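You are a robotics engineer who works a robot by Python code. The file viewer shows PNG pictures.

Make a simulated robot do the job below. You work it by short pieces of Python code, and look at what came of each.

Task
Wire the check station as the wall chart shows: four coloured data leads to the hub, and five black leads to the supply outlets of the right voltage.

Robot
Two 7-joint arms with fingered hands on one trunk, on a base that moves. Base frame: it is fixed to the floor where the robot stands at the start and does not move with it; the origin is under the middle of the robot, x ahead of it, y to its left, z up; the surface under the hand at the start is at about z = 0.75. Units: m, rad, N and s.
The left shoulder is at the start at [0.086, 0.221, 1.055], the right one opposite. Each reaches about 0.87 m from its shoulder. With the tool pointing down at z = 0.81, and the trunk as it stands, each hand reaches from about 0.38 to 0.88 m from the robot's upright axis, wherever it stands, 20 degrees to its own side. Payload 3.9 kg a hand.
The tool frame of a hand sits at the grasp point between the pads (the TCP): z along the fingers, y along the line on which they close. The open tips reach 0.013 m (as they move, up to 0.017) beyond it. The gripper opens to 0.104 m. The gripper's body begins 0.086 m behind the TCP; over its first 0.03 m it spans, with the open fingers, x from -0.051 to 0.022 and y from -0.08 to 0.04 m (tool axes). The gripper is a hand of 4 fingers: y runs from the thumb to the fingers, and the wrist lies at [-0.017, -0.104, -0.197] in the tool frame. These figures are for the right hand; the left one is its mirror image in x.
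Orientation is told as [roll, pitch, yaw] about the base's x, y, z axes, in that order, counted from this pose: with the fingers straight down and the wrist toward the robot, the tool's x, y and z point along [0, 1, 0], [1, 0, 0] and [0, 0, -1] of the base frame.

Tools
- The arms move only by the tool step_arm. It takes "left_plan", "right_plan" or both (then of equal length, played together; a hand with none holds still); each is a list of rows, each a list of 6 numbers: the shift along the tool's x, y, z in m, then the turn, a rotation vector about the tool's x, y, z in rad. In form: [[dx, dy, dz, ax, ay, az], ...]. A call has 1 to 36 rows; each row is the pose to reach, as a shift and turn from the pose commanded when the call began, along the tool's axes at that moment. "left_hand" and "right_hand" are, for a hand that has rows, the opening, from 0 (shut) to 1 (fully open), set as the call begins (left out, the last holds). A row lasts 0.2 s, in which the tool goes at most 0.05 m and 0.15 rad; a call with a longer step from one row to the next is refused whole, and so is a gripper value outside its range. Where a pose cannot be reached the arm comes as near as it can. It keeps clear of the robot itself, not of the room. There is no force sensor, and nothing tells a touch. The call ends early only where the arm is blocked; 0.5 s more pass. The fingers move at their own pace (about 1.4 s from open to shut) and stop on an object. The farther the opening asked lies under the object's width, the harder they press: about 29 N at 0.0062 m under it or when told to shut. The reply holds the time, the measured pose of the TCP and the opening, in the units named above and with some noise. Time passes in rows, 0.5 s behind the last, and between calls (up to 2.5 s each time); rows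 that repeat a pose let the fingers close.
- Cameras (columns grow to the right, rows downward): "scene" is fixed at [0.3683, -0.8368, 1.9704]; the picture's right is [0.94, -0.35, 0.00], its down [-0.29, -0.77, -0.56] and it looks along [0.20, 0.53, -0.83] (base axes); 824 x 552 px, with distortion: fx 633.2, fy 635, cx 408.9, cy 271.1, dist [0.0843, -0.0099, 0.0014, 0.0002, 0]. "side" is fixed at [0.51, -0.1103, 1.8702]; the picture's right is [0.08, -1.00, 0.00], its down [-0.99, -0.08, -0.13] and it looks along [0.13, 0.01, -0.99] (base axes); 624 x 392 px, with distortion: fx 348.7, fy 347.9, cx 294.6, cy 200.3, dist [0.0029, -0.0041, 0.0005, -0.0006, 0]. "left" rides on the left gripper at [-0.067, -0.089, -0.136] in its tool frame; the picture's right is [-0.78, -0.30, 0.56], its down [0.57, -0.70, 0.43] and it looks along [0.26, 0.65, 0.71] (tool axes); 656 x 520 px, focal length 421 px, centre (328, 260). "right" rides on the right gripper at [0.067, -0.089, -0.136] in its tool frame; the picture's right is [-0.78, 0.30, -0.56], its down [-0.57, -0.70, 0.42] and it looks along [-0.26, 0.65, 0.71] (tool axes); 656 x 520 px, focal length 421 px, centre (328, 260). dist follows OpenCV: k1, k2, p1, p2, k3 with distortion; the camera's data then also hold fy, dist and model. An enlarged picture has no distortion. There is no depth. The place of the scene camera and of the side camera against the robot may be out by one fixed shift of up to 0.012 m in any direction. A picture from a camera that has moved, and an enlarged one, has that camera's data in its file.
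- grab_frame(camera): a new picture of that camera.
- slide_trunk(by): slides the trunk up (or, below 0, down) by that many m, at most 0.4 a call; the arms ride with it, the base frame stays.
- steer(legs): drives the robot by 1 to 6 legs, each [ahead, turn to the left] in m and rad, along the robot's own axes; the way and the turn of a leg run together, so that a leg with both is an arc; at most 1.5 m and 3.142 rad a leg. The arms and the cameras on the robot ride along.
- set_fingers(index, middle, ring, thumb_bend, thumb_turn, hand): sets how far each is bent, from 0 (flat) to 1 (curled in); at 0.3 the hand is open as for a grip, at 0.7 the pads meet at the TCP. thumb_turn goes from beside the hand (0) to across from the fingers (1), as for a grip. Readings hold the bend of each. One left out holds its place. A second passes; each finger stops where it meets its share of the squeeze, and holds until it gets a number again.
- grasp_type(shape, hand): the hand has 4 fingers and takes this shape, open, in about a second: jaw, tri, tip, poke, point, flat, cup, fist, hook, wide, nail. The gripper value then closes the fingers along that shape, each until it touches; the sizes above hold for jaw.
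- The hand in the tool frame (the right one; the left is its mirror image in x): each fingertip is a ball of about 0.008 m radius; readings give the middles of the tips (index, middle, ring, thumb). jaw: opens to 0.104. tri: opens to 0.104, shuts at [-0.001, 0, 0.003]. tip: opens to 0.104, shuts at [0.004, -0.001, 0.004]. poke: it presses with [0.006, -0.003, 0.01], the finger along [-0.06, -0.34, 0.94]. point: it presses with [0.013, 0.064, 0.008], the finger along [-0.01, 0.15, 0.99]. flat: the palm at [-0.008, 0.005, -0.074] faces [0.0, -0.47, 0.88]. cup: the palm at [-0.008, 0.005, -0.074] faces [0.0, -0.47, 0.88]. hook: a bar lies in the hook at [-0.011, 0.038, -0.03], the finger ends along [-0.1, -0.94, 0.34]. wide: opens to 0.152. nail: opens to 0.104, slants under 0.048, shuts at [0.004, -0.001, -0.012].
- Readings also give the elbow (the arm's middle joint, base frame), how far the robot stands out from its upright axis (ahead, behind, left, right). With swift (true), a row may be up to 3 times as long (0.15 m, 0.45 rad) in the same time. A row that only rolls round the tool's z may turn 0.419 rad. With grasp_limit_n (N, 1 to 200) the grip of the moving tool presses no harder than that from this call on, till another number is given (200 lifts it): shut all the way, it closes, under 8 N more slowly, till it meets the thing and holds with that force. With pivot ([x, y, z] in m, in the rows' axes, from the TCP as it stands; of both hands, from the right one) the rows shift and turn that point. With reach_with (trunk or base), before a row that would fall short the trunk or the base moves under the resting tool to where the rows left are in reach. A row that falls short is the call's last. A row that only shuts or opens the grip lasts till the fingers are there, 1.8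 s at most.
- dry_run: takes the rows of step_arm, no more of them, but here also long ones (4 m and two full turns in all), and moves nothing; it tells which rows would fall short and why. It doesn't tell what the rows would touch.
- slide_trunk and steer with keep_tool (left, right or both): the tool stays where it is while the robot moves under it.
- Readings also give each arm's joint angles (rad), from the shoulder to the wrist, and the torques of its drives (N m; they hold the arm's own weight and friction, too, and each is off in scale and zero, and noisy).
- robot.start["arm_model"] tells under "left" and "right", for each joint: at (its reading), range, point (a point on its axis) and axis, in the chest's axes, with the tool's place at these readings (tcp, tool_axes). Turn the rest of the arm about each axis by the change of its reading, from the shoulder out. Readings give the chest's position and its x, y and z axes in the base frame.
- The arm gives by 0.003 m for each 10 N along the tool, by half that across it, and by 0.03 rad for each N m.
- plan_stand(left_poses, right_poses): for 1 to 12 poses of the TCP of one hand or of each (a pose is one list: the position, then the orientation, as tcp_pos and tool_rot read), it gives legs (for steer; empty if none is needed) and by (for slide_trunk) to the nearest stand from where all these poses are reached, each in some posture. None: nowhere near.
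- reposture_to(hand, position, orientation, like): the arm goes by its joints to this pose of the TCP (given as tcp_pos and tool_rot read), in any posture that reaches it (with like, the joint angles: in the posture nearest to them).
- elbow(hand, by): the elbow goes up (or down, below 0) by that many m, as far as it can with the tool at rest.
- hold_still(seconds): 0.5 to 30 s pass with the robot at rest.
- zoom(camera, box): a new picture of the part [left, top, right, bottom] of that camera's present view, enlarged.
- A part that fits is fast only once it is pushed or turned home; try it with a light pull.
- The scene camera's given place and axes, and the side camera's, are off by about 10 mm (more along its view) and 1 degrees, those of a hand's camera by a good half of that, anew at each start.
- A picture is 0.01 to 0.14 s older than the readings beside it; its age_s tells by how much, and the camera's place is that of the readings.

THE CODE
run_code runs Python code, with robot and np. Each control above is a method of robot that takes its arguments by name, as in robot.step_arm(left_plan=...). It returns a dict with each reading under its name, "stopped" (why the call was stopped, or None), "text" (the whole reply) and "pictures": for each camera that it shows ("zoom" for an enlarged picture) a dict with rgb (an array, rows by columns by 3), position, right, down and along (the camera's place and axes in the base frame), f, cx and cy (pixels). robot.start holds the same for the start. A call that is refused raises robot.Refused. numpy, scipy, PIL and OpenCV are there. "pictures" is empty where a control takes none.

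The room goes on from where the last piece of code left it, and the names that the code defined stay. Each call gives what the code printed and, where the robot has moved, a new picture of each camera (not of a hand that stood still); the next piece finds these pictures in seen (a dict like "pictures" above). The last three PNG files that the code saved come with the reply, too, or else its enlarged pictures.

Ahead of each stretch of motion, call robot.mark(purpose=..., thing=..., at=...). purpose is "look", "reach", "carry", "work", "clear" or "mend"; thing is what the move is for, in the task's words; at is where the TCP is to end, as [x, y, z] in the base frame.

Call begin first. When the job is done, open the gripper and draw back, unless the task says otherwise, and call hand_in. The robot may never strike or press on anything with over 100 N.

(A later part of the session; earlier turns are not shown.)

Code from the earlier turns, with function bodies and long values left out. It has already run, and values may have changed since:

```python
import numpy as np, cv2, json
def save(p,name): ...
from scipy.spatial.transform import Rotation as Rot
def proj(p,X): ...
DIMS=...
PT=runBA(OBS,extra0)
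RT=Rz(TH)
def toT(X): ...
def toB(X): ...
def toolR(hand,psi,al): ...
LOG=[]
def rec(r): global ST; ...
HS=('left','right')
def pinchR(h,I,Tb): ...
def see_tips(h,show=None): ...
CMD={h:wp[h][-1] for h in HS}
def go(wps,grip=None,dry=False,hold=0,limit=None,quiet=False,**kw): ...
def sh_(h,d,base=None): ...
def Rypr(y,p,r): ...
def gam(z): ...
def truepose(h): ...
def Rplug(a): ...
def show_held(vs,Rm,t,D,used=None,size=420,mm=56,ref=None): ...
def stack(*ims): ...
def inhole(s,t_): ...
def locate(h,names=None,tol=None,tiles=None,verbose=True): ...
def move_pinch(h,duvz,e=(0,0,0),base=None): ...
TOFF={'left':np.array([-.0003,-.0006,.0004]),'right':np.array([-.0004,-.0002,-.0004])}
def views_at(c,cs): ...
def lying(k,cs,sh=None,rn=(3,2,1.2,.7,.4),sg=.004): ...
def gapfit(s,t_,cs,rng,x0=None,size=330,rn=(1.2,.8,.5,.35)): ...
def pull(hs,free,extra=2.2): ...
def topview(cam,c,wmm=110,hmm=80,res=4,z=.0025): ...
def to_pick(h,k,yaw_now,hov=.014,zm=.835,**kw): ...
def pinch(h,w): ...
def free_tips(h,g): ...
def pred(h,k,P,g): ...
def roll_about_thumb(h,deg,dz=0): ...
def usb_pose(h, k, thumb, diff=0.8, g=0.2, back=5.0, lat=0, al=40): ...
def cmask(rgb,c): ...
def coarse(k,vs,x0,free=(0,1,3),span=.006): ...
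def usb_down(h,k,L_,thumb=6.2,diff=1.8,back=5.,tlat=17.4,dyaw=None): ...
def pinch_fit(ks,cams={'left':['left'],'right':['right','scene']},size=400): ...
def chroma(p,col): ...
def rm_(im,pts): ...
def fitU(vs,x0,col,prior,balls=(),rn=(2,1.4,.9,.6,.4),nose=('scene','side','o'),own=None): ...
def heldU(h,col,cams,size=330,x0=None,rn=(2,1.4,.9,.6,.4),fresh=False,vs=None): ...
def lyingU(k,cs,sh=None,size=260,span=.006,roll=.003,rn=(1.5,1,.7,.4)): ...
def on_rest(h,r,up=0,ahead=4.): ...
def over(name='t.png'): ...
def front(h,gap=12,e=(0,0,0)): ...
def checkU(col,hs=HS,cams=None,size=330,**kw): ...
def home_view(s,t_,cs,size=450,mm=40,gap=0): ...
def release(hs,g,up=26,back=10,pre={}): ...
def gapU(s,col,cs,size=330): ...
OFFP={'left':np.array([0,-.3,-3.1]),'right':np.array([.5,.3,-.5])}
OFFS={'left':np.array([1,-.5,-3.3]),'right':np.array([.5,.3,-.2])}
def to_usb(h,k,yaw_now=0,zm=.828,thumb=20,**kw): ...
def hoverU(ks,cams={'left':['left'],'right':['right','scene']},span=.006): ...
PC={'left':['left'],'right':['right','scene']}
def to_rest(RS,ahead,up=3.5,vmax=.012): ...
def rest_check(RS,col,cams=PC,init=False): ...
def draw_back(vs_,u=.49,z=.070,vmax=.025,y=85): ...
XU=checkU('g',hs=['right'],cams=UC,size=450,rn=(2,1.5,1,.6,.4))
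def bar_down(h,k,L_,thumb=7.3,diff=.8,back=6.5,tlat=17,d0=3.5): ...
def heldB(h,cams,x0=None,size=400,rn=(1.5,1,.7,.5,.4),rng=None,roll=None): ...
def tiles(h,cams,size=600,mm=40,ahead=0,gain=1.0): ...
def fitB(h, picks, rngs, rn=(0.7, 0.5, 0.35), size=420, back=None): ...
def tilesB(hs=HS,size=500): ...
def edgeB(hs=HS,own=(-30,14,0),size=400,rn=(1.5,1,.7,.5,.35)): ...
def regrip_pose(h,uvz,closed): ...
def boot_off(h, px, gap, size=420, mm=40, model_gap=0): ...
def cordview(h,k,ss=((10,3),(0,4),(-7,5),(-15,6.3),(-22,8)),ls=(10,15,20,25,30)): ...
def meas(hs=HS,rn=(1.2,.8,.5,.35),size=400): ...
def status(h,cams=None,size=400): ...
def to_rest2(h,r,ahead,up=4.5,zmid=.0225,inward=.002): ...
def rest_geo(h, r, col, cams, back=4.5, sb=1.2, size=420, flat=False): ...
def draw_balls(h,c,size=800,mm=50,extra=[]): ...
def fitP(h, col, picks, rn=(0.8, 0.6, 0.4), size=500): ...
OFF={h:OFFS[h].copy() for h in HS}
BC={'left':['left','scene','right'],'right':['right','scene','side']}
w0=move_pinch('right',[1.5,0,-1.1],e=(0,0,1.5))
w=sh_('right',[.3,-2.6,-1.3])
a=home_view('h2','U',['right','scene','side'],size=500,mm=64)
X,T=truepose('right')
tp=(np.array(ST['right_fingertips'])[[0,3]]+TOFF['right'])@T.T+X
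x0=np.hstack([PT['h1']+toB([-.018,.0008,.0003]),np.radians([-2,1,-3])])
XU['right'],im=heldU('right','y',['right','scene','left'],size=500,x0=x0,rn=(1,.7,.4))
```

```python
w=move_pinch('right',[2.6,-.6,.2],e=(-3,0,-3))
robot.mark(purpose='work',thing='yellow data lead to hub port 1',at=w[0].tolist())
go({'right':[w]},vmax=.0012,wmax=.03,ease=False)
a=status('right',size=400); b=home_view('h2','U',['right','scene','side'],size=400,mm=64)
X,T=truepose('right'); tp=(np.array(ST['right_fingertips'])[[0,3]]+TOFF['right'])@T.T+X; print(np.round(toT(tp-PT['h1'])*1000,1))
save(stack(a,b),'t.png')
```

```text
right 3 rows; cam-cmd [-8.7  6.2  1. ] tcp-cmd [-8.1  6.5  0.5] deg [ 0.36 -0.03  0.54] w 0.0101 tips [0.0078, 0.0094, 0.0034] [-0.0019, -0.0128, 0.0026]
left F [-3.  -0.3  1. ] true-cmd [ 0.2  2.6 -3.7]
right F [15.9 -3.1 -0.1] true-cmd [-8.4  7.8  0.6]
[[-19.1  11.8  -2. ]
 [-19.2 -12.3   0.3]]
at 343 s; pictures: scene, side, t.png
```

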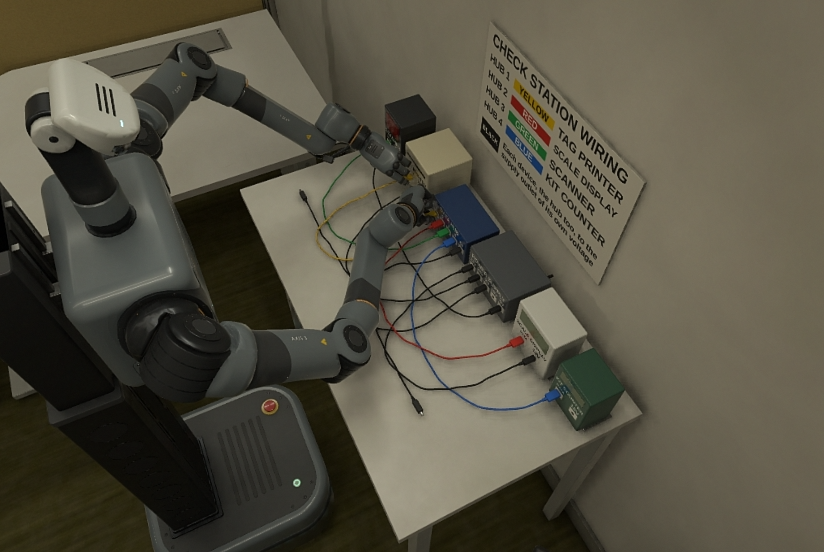

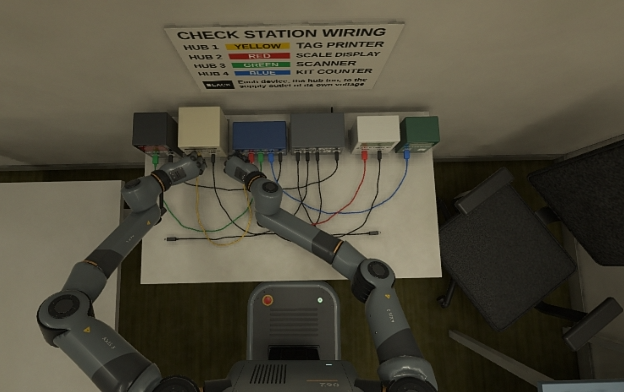

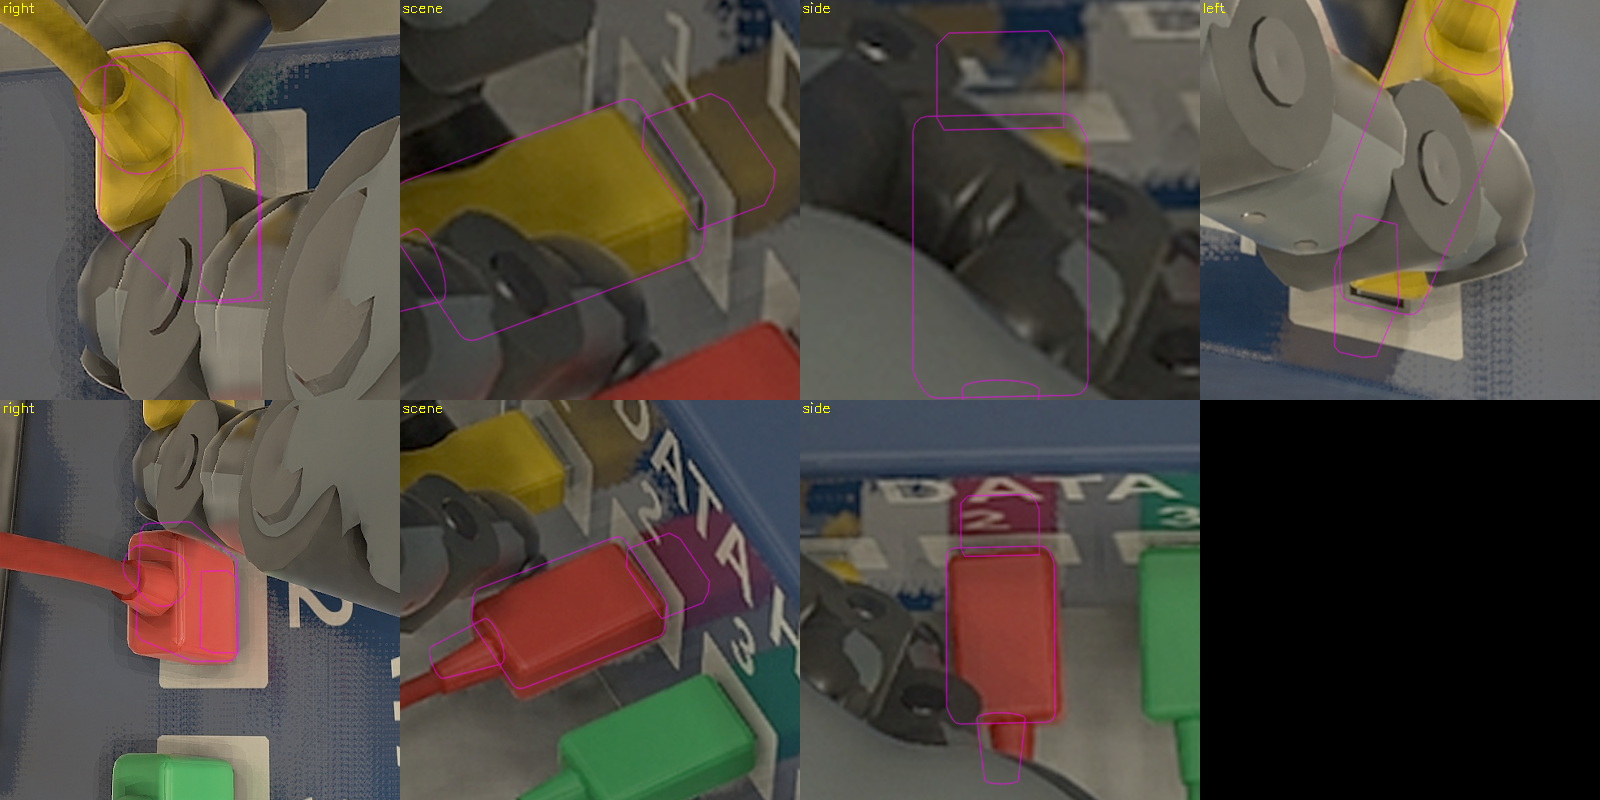

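```python
w=move_pinch('right',[3.2,-.5,.3],e=(-1,0,-1.5))
robot.mark(purpose='work',thing='yellow data lead to hub port 1',at=w[0].tolist())
go({'right':[w]},vmax=.0015,wmax=.03,ease=False)
a=status('right',size=400); b=home_view('h2','U',['right','scene','side'],size=400,mm=64)
save(stack(a,b),'t.png')
```

```text
right 3 rows; cam-cmd [-10.    5.2   1.4] tcp-cmd [-10.    6.1   0.5] deg [ 0.31 -0.26  0.72] w 0.0095 tips [0.0078, 0.0094, 0.0034] [-0.003, -0.013, 0.0015]
left F [-2.6 -0.8  0.7] true-cmd [ 0.1  2.6 -3.7]
right F [17.7 -4.1  0.4] true-cmd [-10.1   8.    0.6]
at 344 s; pictures: scene, side, t.png
```

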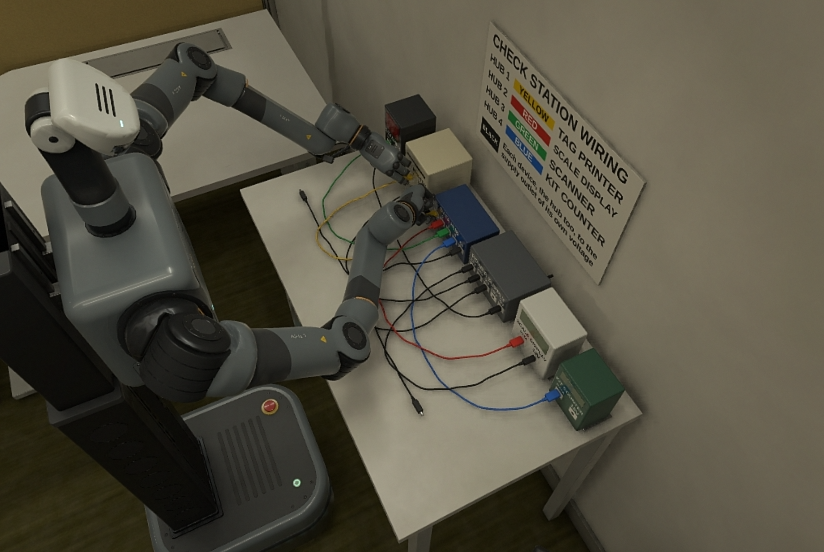

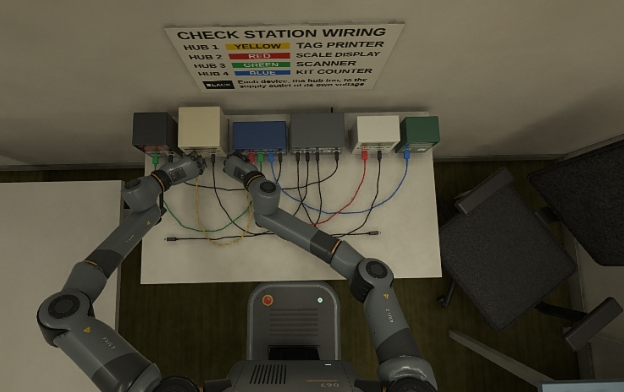

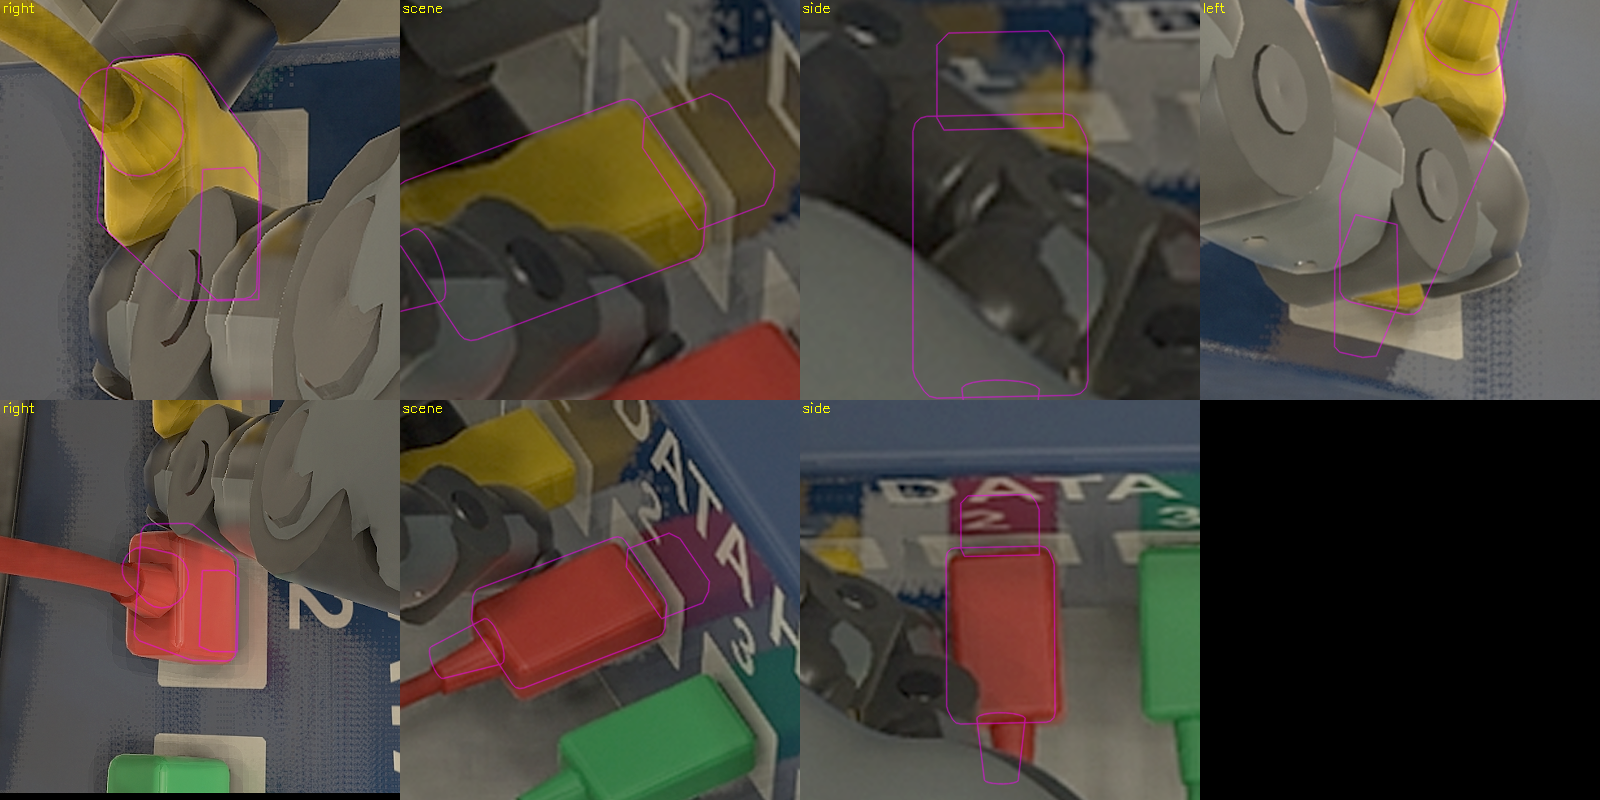

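```python
w1=sh_('right',[1.2,-.3,0]); w2=sh_('right',[-12.3,6.3,.6],w1)
robot.mark(purpose='work',thing='yellow data lead to hub port 1',at=w2[0].tolist())
go({'right':[w1]},vmax=.002,ease=False)
a=status('right',size=400)
go({'right':[w2]},vmax=.004,ease=False)
b=status('right',size=400)
X,T=truepose('right'); tp=(np.array(ST['right_fingertips'])[[0,3]]+TOFF['right'])@T.T+X; print(np.round(toT(tp-PT['h1'])*1000,1))
save(stack(a,b),'t.png')
```

```text
right 2 rows; cam-cmd [-10.8   7.6   0.7] tcp-cmd [-9.   6.6  0.9] deg [ 0.26 -0.23  0.75] w 0.0096 tips [0.0078, 0.0094, 0.0034] [-0.0026, -0.0142, 0.0017]
left F [-2.1 -0.9  0.5] true-cmd [ 0.1  2.6 -3.5]
right F [21.  -0.9 -1. ] true-cmd [-10.1   8.6   0.5]
right 4 rows; cam-cmd [-0.4  1.3 -1.1] tcp-cmd [-0.3 -0.2 -0.9] deg [-0.12 -0.5   0.11] w 0.0087 tips [0.0078, 0.0094, 0.0034] [-0.0036, -0.0129, 0.0021]
left F [ 0.2 -1.3 -1. ] true-cmd [ 0.2  2.8 -4.1]
right F [-0.9  2.6 -1.9] true-cmd [-0.3  2.5 -1.1]
[[-18.5  11.9  -3.3]
 [-18.4 -12.7   1.3]]
at 346 s; pictures: scene, side, t.png
```

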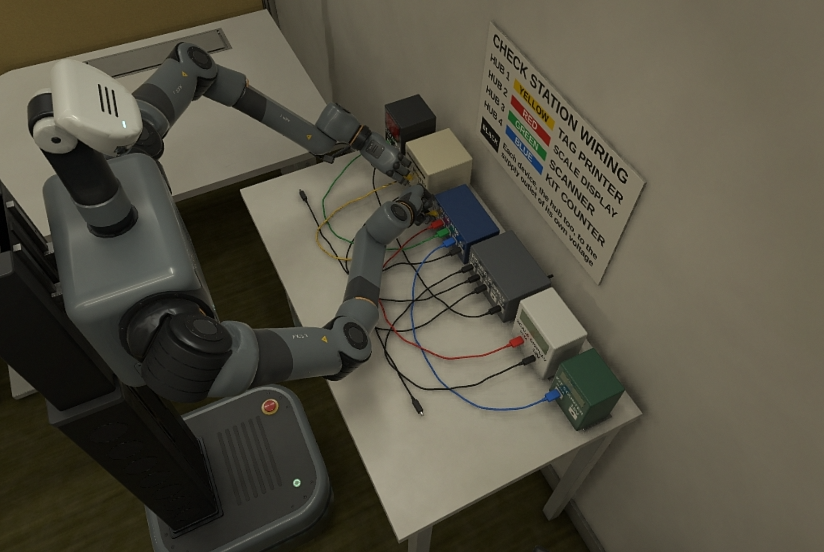

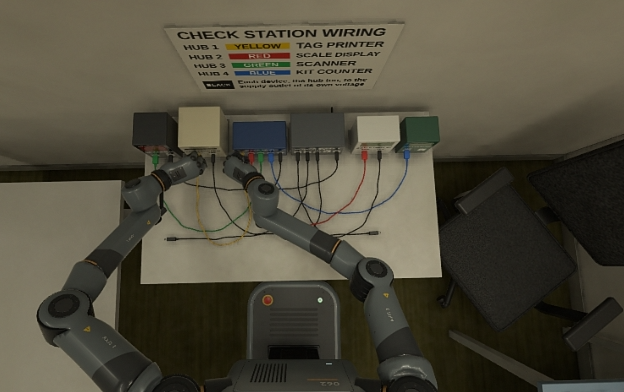

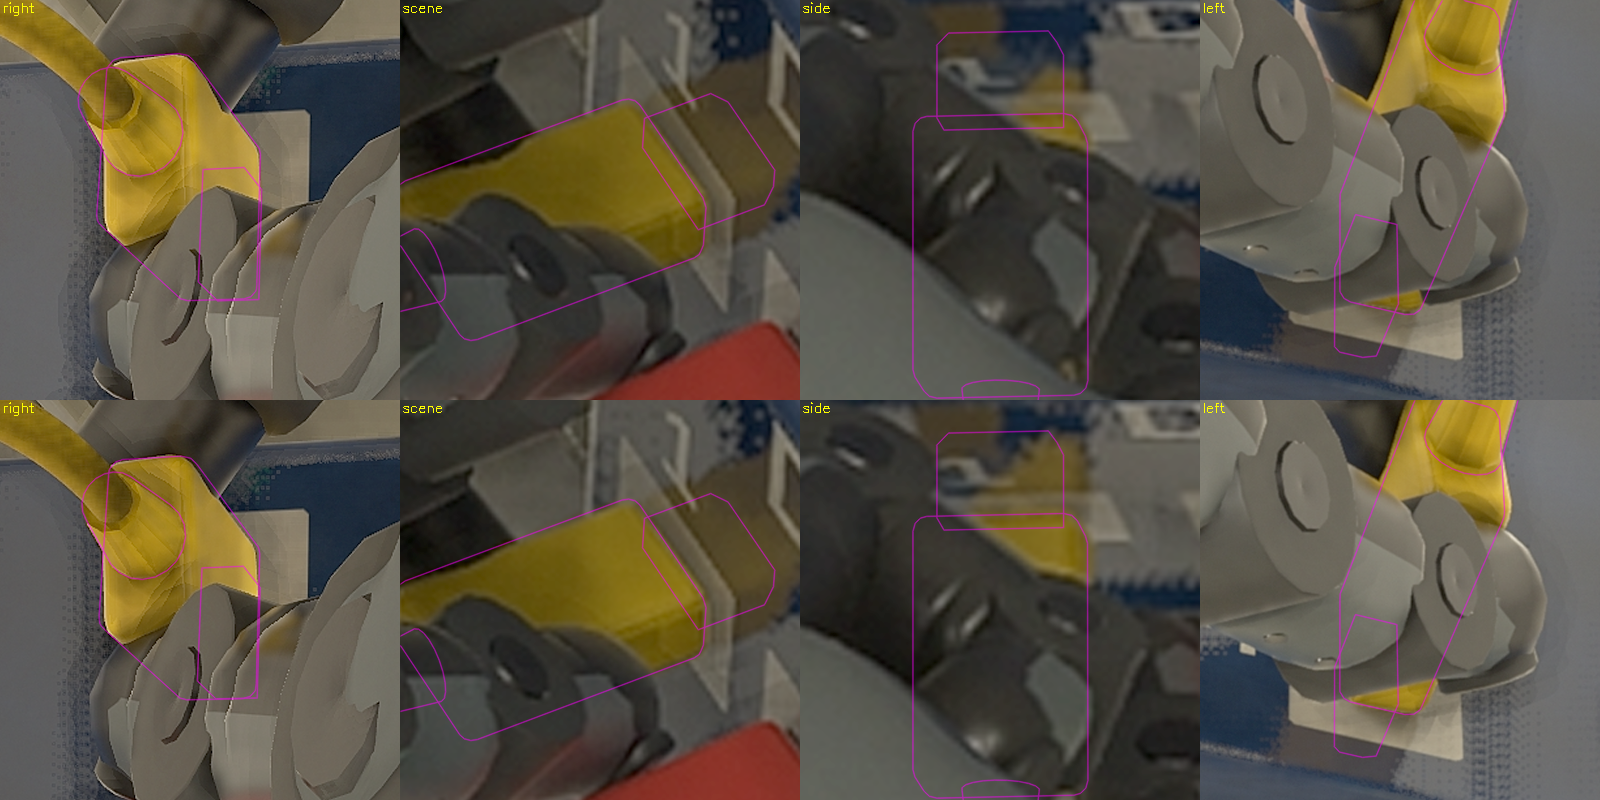

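```python
w=sh_('right',[-2.3,1,0])
robot.mark(purpose='work',thing='yellow data lead to hub port 1',at=w[0].tolist())
go({'right':[w]},vmax=.002,ease=False)
a=status('right',size=330); im=gapU('h1','y',['right','scene','left'])
save(stack(a,im),'t.png')
```

```text
right 2 rows; cam-cmd [ 1.1  0.1 -2.1] tcp-cmd [ 1.5 -1.2 -1.2] deg [-0.17 -0.56 -0.02] w 0.0086 tips [0.0078, 0.0094, 0.0034] [-0.0036, -0.0129, 0.0021]
left F [ 2.3 -1.9 -1.9] true-cmd [ 0.2  2.8 -4.3]
right F [-3.4  3.9 -3.2] true-cmd [ 1.5  1.6 -1.3]
h1 gap mm 0.18 angles [ 0.5 -0.4 -4.2] [10, 22, 31]
at 346 s; pictures: scene, side, t.png
```

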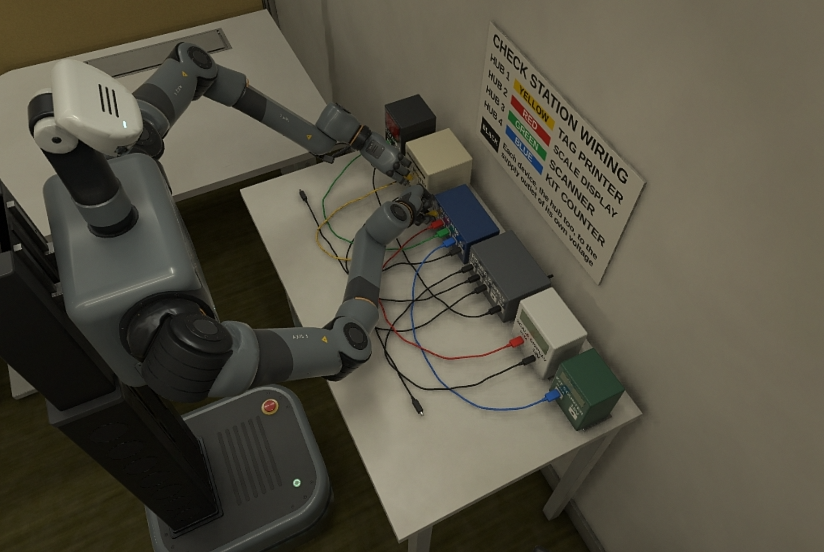

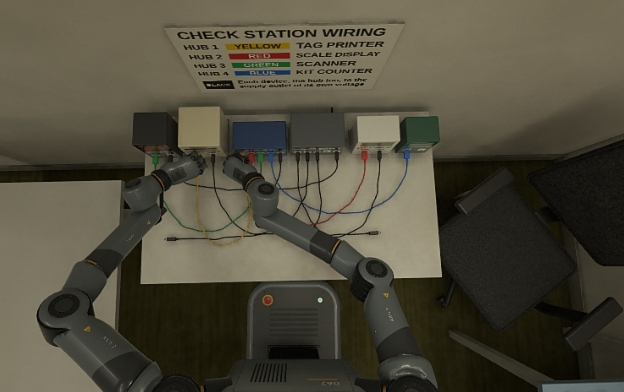

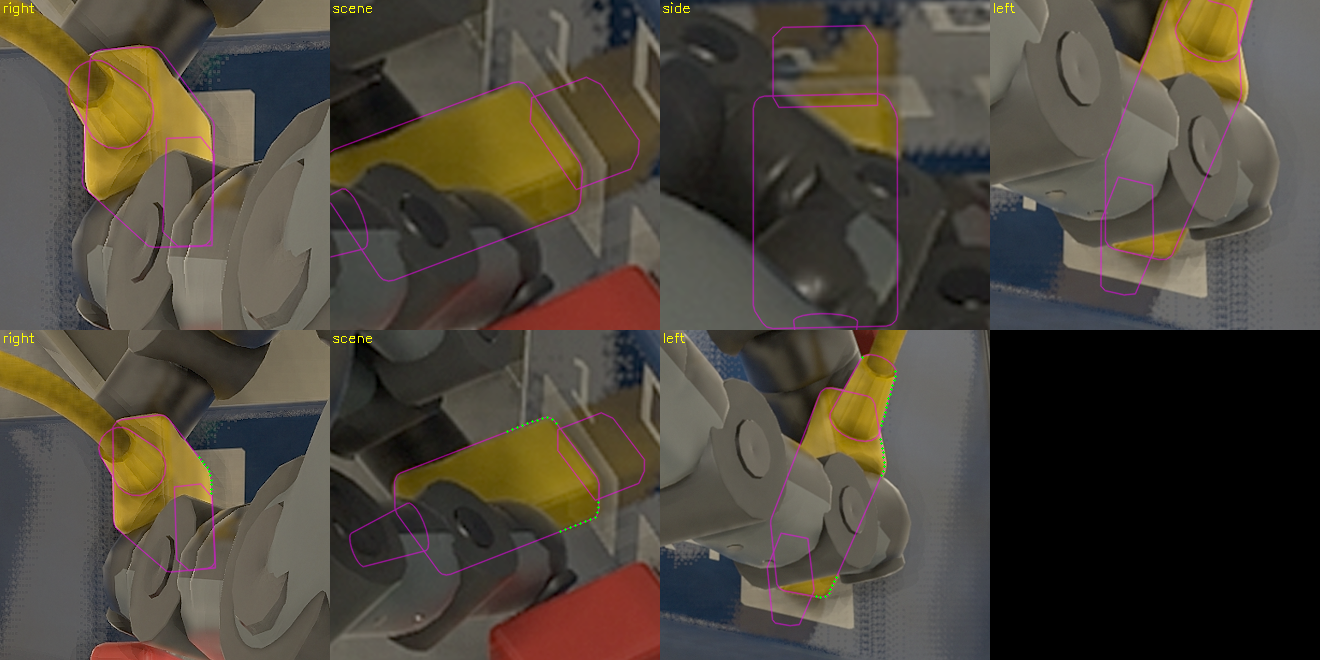

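```python
wp={'left':[sh_('left',[1,0,0]),sh_('left',[0,0,1.5]),sh_('left',[-14,0,28])],
    'right':[sh_('right',[1.5,1.5,.6]),sh_('right',[-.5,2,3]),sh_('right',[-14,2,28])]}
robot.mark(purpose='clear',thing='the plugged-in yellow lead',at=wp['right'][-1][0].tolist())
r=go(wp,grip={'left':.19,'right':.165},vmax=.014,ease=False)
for h in HS: locate(h,verbose=False)
ims=[gapU('h1','y',['right','scene','left']),gapU('prD','y',['left','scene'])]
save(stack(*ims),'t.png')
```

```text
left 5 rows; cam-cmd [ 1.2 -0.2 -4. ] tcp-cmd [ 1.6 -0.2 -5.6] deg [-0.29  0.03  0.37] w 0.0181 tips [-0.0078, 0.0167, 0.0041] [-0.0001, -0.0185, 0.0027]
right 5 rows; cam-cmd [-1.1  0.9 -2.2] tcp-cmd [-1.4  1.3 -0.9] deg [-0.19 -0.37  0.4 ] w 0.0172 tips [0.0085, 0.0153, 0.0035] [0.0, -0.0172, 0.0037]
h1 gap mm 0.16 angles [-0.6 -0.2 -2.7] [21, 26, 28]
prD gap mm -0.21 angles [ 1.3 -0.2  0.7] [67, 18]
at 349 s; pictures: scene, right, left, side, t.png
```

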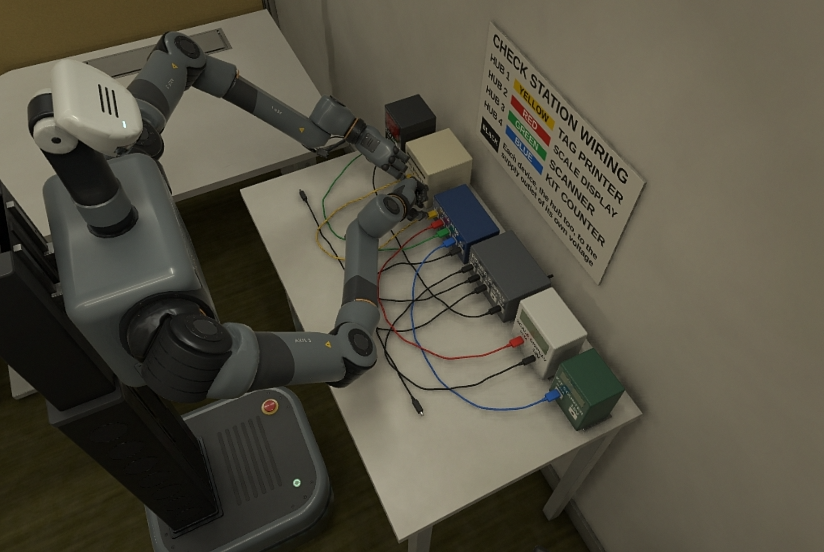

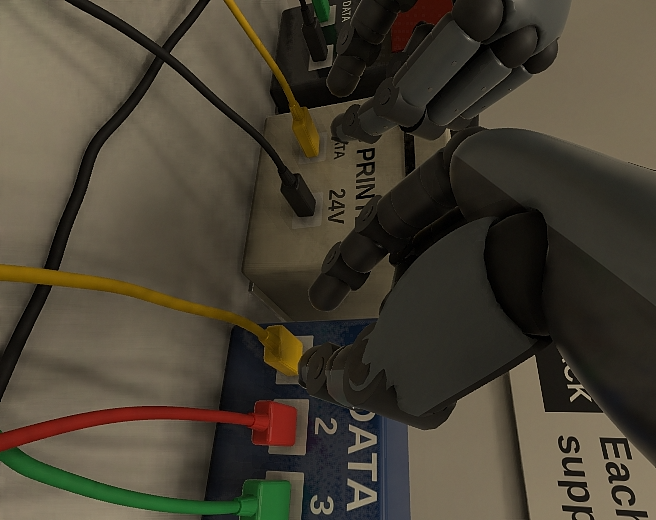

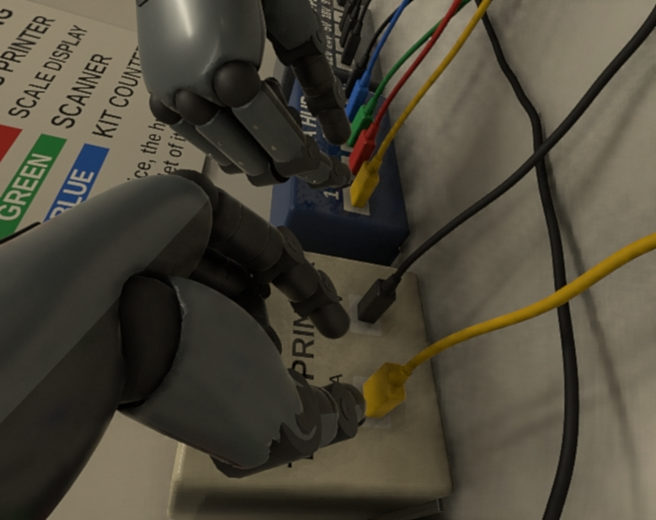

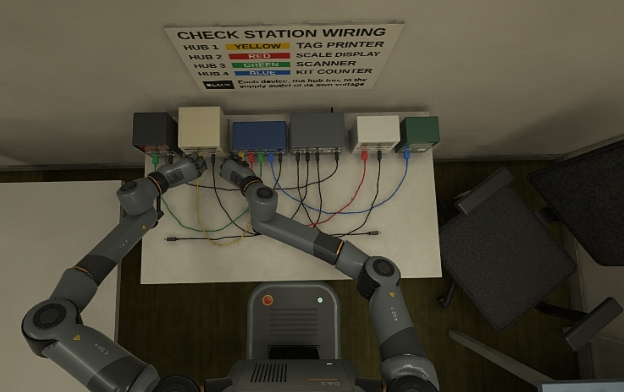

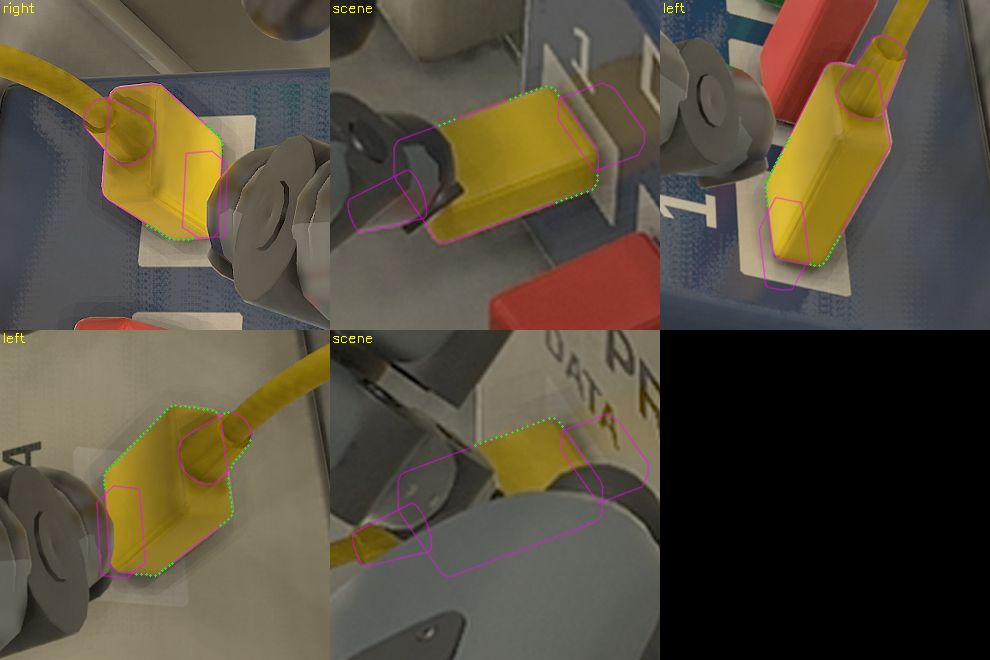

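```python
ims=[gapU('h2','r',['right','scene','left']),gapU('h3','g',['right','scene','left']),gapU('h4','b',['right','scene','left'])]
save(stack(*ims),'t.png')
sh=[]
lying('k5L',['scene','side'],sh); lying('k5R',['scene','side'],sh)
save(stack(*sh),'t2.png')
print(OFF,OFFP,OFFS,PC)
```

```text
h2 gap mm 0.83 angles [ 3.1 -0.4 -0.7] [35, 57, 17]
h3 gap mm 0.68 angles [ 1.1 -2.7 -2.3] [15, 43, 7]
h4 gap mm 0.95 angles [ 4.5 -1.4  1.6] [48, 28]
k5L [0.5349 0.2261 0.7562] shift [-0.9  0.8 -0.3] yaw 90.6
k5R [ 0.5399 -0.4186  0.7559] shift [-0.  -0.  -0.7] yaw -87.3
{'left': array([ 1. , -0.5, -3.3]), 'right': array([ 0.5,  0.3, -0.2])} {'left': array([ 0. , -0.3, -3.1]), 'right': array([ 0.5,  0.3, -0.5])} {'left': array([ 1. , -0.5, -3.3]), 'right': array([ 0.5,  0.3, -0.2])} {'left': ['left'], 'right': ['right', 'scene']}
at 349 s; pictures: t.png, t2.png
```

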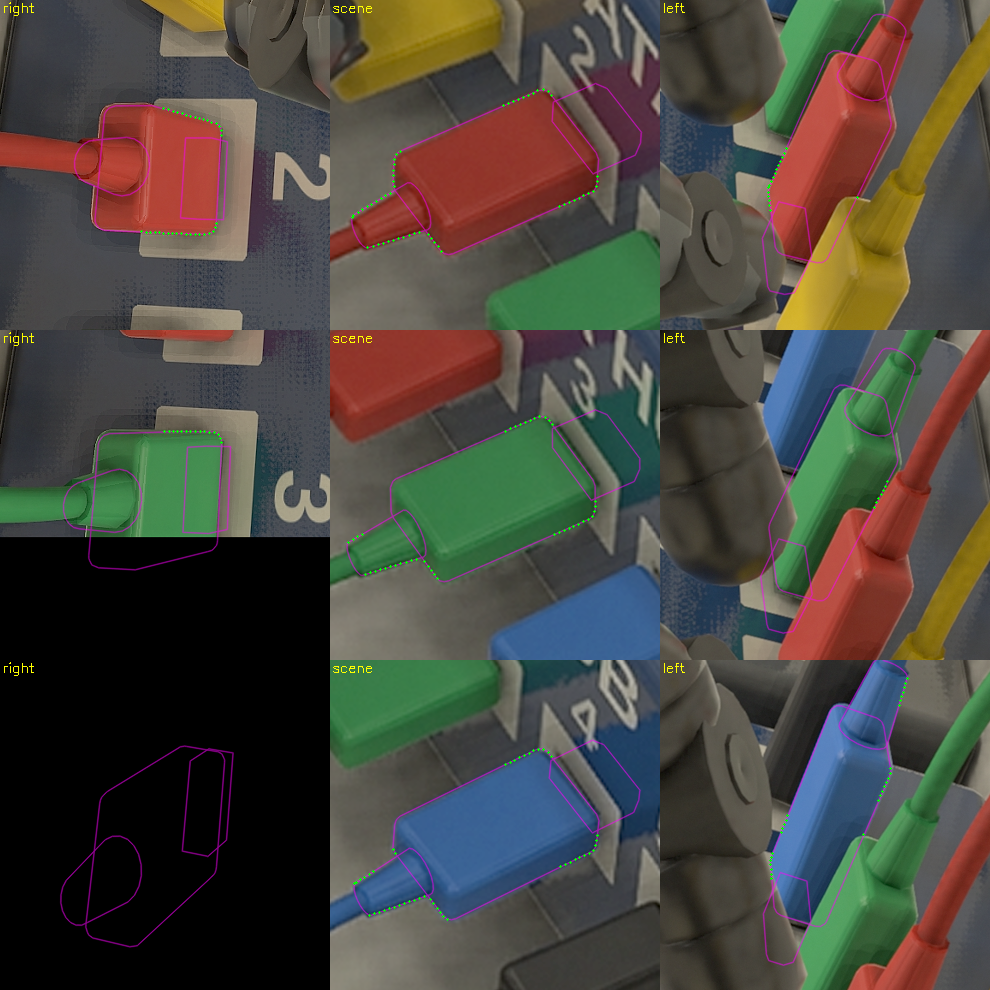

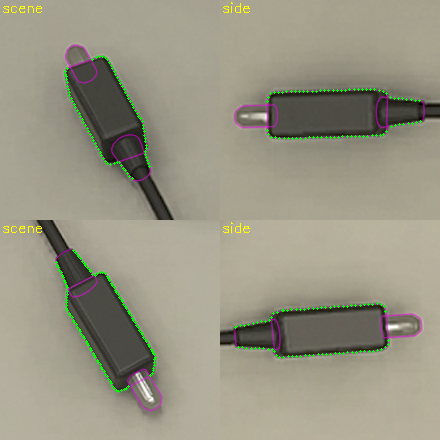

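```python
print(DIMS)
out=[]
for c in ['scene','left']:
    row=[]
    for s in ['h1','h2','h3','h4']:
        p=views_at(PT[s],[c])[0]; q=proj(p,PT[s])[0]; d=np.linalg.norm(PT[s]-p['position']); hw=.016/d*p['f']
        M=np.array([[180/hw,0,180-q[0]*180/hw],[0,180/hw,180-q[1]*180/hw]])
        row.append(cv2.warpAffine(gam(p['rgb']),M,(360,360),flags=cv2.INTER_CUBIC))
    out.append(np.hstack(row))
save(np.vstack(out),'t.png')
```

```text
{'U': {'L': 0.0274, 'W': 0.0166, 'H': 0.0087, 'r': 0.0015, 'nl': 0.009, 'nw': 0.012, 'nh': 0.0045, 'nr': 0.001, 'bl': 0.01, 'b0': 0.00385, 'b1': 0.0027, 't': 'U', 'cl': 0.0015, 'cs': 0.001}, 'B': {'L': 0.0274, 'W': 0.0114, 'H': 0.0112, 'r': 0.0015, 'nl': 0.0093, 'nw': 0.0055, 'nh': 0.0055, 'nr': 0.0025, 'bl': 0.01, 'b0': 0.00385, 'b1': 0.0027, 't': 'B', 'cl': 0.0015, 'cs': 0.001}}
at 349 s; pictures: t.png
```

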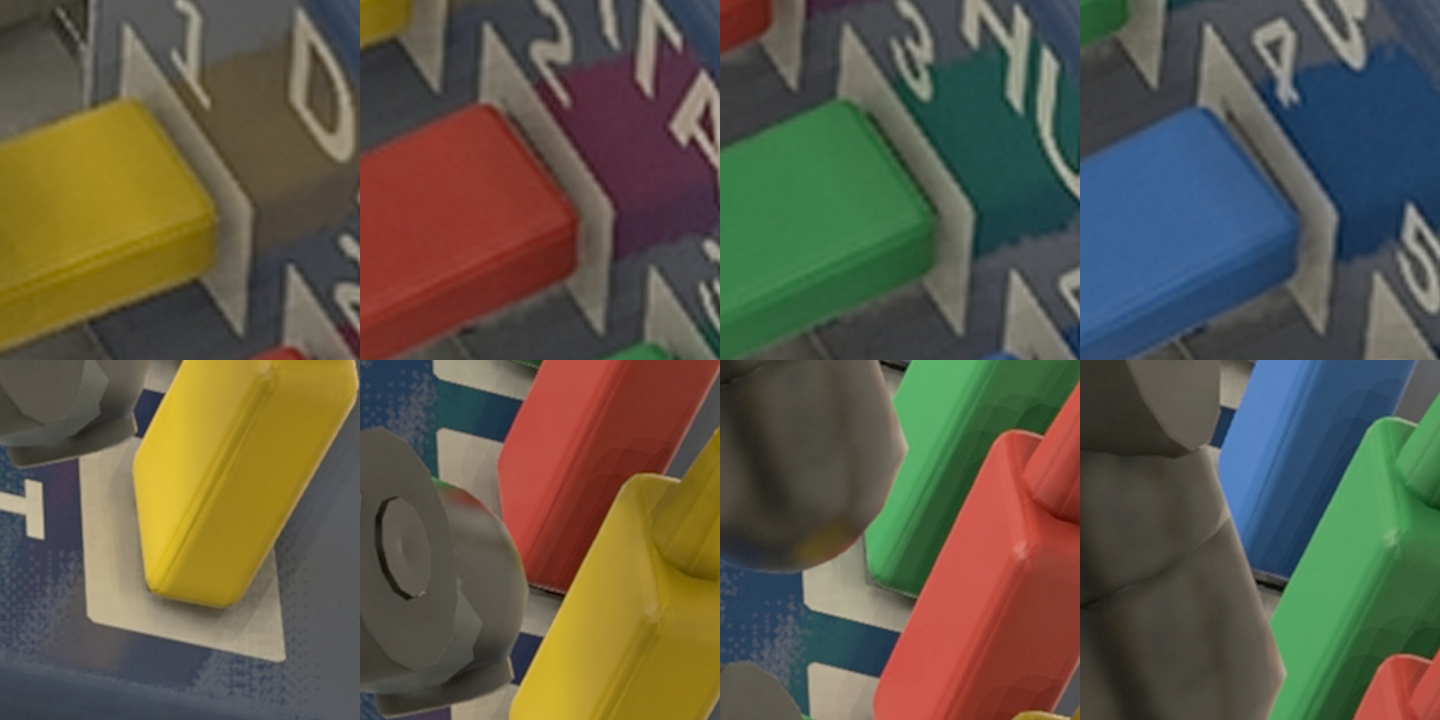

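```python
def crop(c,s,mm=16,n=300):
    p=views_at(PT[s],[c])[0]; q=proj(p,PT[s])[0]; d=np.linalg.norm(PT[s]-p['position']); hw=mm/1000/d*p['f']; k=n/2/hw
    M=np.array([[k,0,n/2-q[0]*k],[0,k,n/2-q[1]*k]])
    im=cv2.warpAffine(gam(p['rgb']),M,(n,n),flags=cv2.INTER_CUBIC); cv2.putText(im,s+' '+c,(4,14),0,.5,(255,255,0)); return im
S=['h1','h2','h3','h4','hP','p12','p24','p5','p9','sdD','sdP','kcD']
ims=[crop('scene',s) for s in S]
save(np.vstack([np.hstack(ims[i:i+4]) for i in range(0,12,4)]),'t.png')
gapU('sdD','r',['scene','side']); gapU('kcD','b',['scene','side'])
```

```text
sdD gap mm -0.17 angles [ -0.    0.4 -11.2] [108, 78]
kcD gap mm 0.20 angles [-0.9 -1.3 -5.6] [96, 76]
at 349 s; pictures: t.png
```

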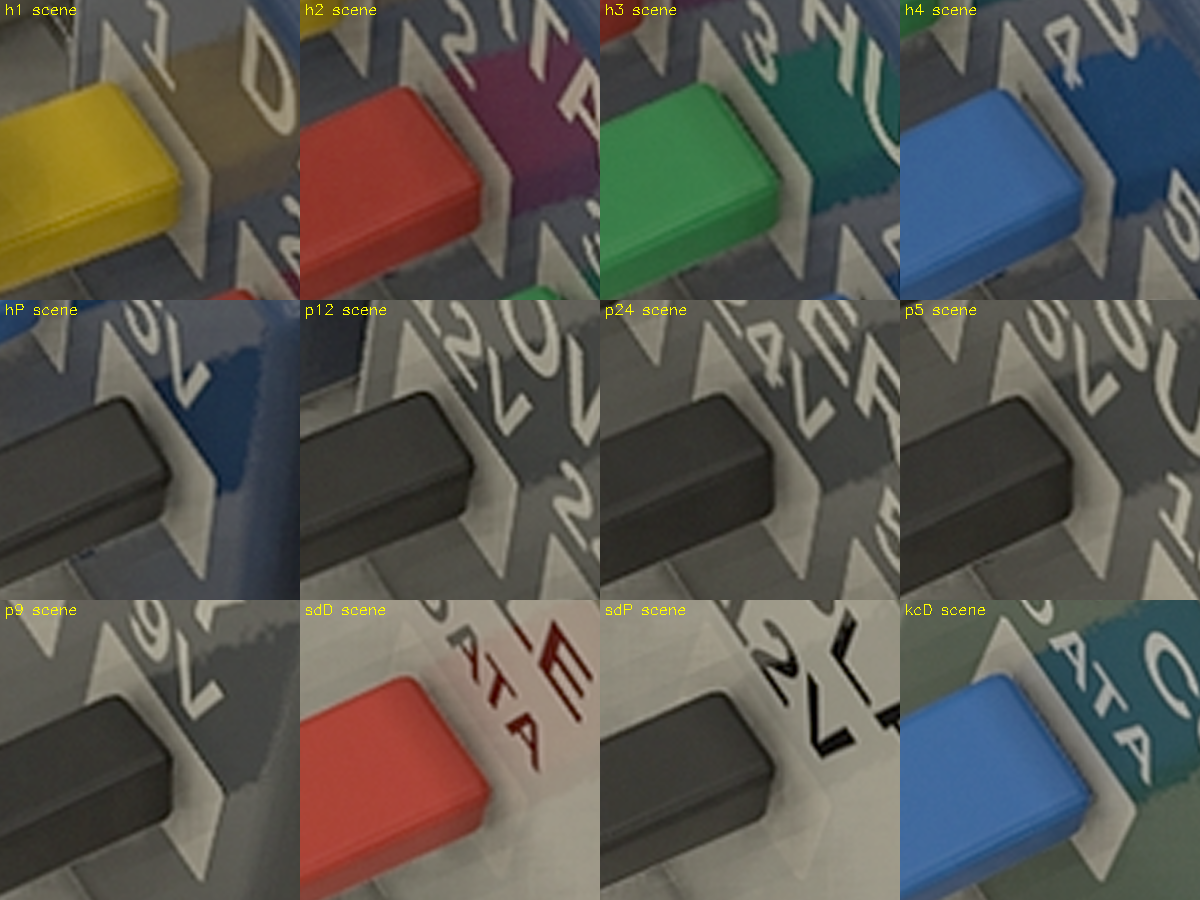

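```python
def strad(h,s,du,dz,g=.08,dv=0,yaw=0):
    # free tips straddle the boot; du = tip centres behind the plug's rear face (mm), dz over the socket axis
    f=free_tips(h,g); T=RT@Rypr(np.radians(yaw),0,0)@toolR(h,0,np.radians(40))@pinchR(h,f[0],f[1]).T
    m=PT[s]+toB([-.0274-du/1000,dv/1000,dz/1000]); return m-T@f.mean(0)-toB(OFF[h]/1000),T
X,T=strad('right','h2',14,16)
print(toT(X),toT(CMD['right'][0]),np.degrees(toT(Rot.from_matrix(T@CMD['right'][1].T).as_rotvec())))
print(free_tips('right',.08),free_tips('right',.165),see_tips('right'))
print(ST['right_fingertips'])
```

```text
[ 0.7597 -0.0331  0.8121] [0.7669 0.0004 0.8222] [ 3.9574 -0.0934  6.2995]
right tips seen [0.0076 0.0151 0.0033] [-0.0007 -0.0176  0.0036] read [0.0085 0.0153 0.0035] [ 0.     -0.0172  0.0037]
[[ 0.0075  0.0117  0.004 ]
 [-0.0006 -0.0132  0.003 ]] [[ 0.0075  0.0161  0.004 ]
 [-0.0006 -0.0176  0.003 ]] [array([0.0076, 0.0151, 0.0033]), array([-0.0007, -0.0176,  0.0036])]
[[0.0085, 0.0153, 0.0035], [-0.011, -0.0036, -0.0458], [-0.0309, -0.007, -0.0534], [0.0, -0.0172, 0.0037]]
at 349 s; pictures: 7195_zoom.png
```

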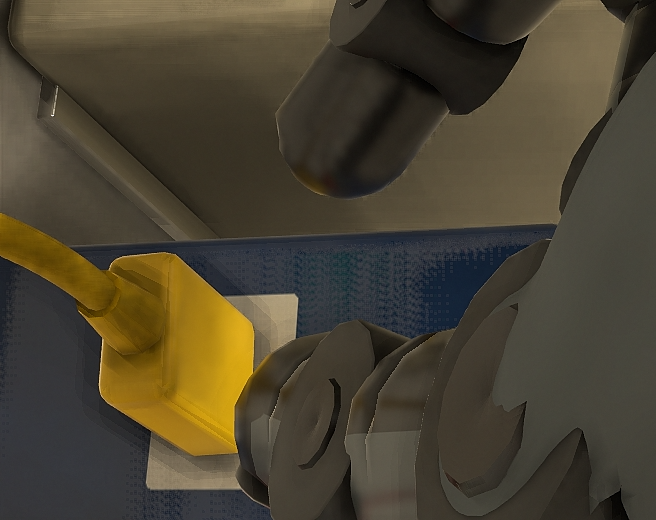

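```python
def fitseat(s,col,cs):
    vs=views_at(PT[s]+toB([-.014,0,0]),cs); x0=np.hstack([PT[s]+toB([-.014,0,0]),0,0,0]); f=inhole(s,'U')
    x,used=fitU(vs,x0,col,lambda x:np.hstack([(x-x0)/np.array([.002,.002,.002,.08,.08,.1])*.2,f(x)]),rn=(1.2,.8,.5,.35))
    R_=Rplug(x[3:]); boot=toT(x[:3]+R_@[-.0204,0,0]-PT[s])*1000
    print(s,'gap mm %.2f'%(-(toT(x[:3]+R_@[.0137,0,0])-toT(PT[s]))[0]*1000),'angles',np.round(np.degrees(x[3:]),1),'boot',np.round(boot,1))
    return boot,show_held(vs,R_,x[:3],DIMS['U'],used,size=330,mm=50)
BO={s:fitseat(s,c,['right','scene','left'])[0] for s,c in [('h2','r'),('h3','g'),('h4','b')]}
h='right'
w=strad(h,'h2',14,14,g=.06,dv=BO['h2'][1])
wm=((CMD[h][0]+w[0])/2+[0,0,.003],(Rot.from_rotvec(Rot.from_matrix(w[1]@CMD[h][1].T).as_rotvec()/2)).as_matrix()@CMD[h][1])
robot.mark(purpose='reach',thing='red data lead at hub port 2',at=w[0].tolist())
r=go({h:[wm,w]},grip={h:.06},vmax=.014,ease=False)
def tips_sock(h,s):
    locate(h,verbose=False); X,T=truepose(h); W=np.array(see_tips(h))@T.T+X; L_=np.array([toT(w-PT[s]) for w in W])*1000
    print('tips rel',s,np.round(L_,1).tolist(),'mid',np.round(L_.mean(0),1),'true-cmd',np.round(toT(X-CMD[h][0])*1000,1)); return L_
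L_=tips_sock(h,'h2'); b0=LOG[-1]
save(fitseat('h2','r',['right','scene','left'])[1],'t.png')
```

```text
h2 gap mm 0.83 angles [ 3.6 -0.2  0.8] boot [-34.9  -2.3  -0.1]
h3 gap mm 0.67 angles [ 1.  -2.7 -2.3] boot [-34.7  -0.3  -1.7]
h4 gap mm 0.97 angles [ 4.5 -1.4  1.6] boot [-35.   -2.9  -0.8]
right 3 rows; cam-cmd [-2.  -1.2  0.9] tcp-cmd [-0.9 -0.6  0.4] deg [-0.21 -0.59  0.3 ] w 0.0056 tips [0.0074, 0.0096, 0.0037] [0.0006, -0.0123, 0.0025]
right tips seen [0.007  0.0097 0.0035] [ 0.0003 -0.0128  0.0027] read [0.0074 0.0096 0.0037] [ 0.0006 -0.0123  0.0025]
tips rel h2 [[-43.5, 9.4, 14.3], [-44.2, -14.0, 13.4]] mid [-43.9  -2.3  13.9] true-cmd [-1.4  1.1 -0.4]
h2 gap mm 1.14 angles [ 3.1 -2.3 -0.6] boot [-35.2  -2.2  -1. ]
at 350 s; pictures: scene, right, side, t.png
```

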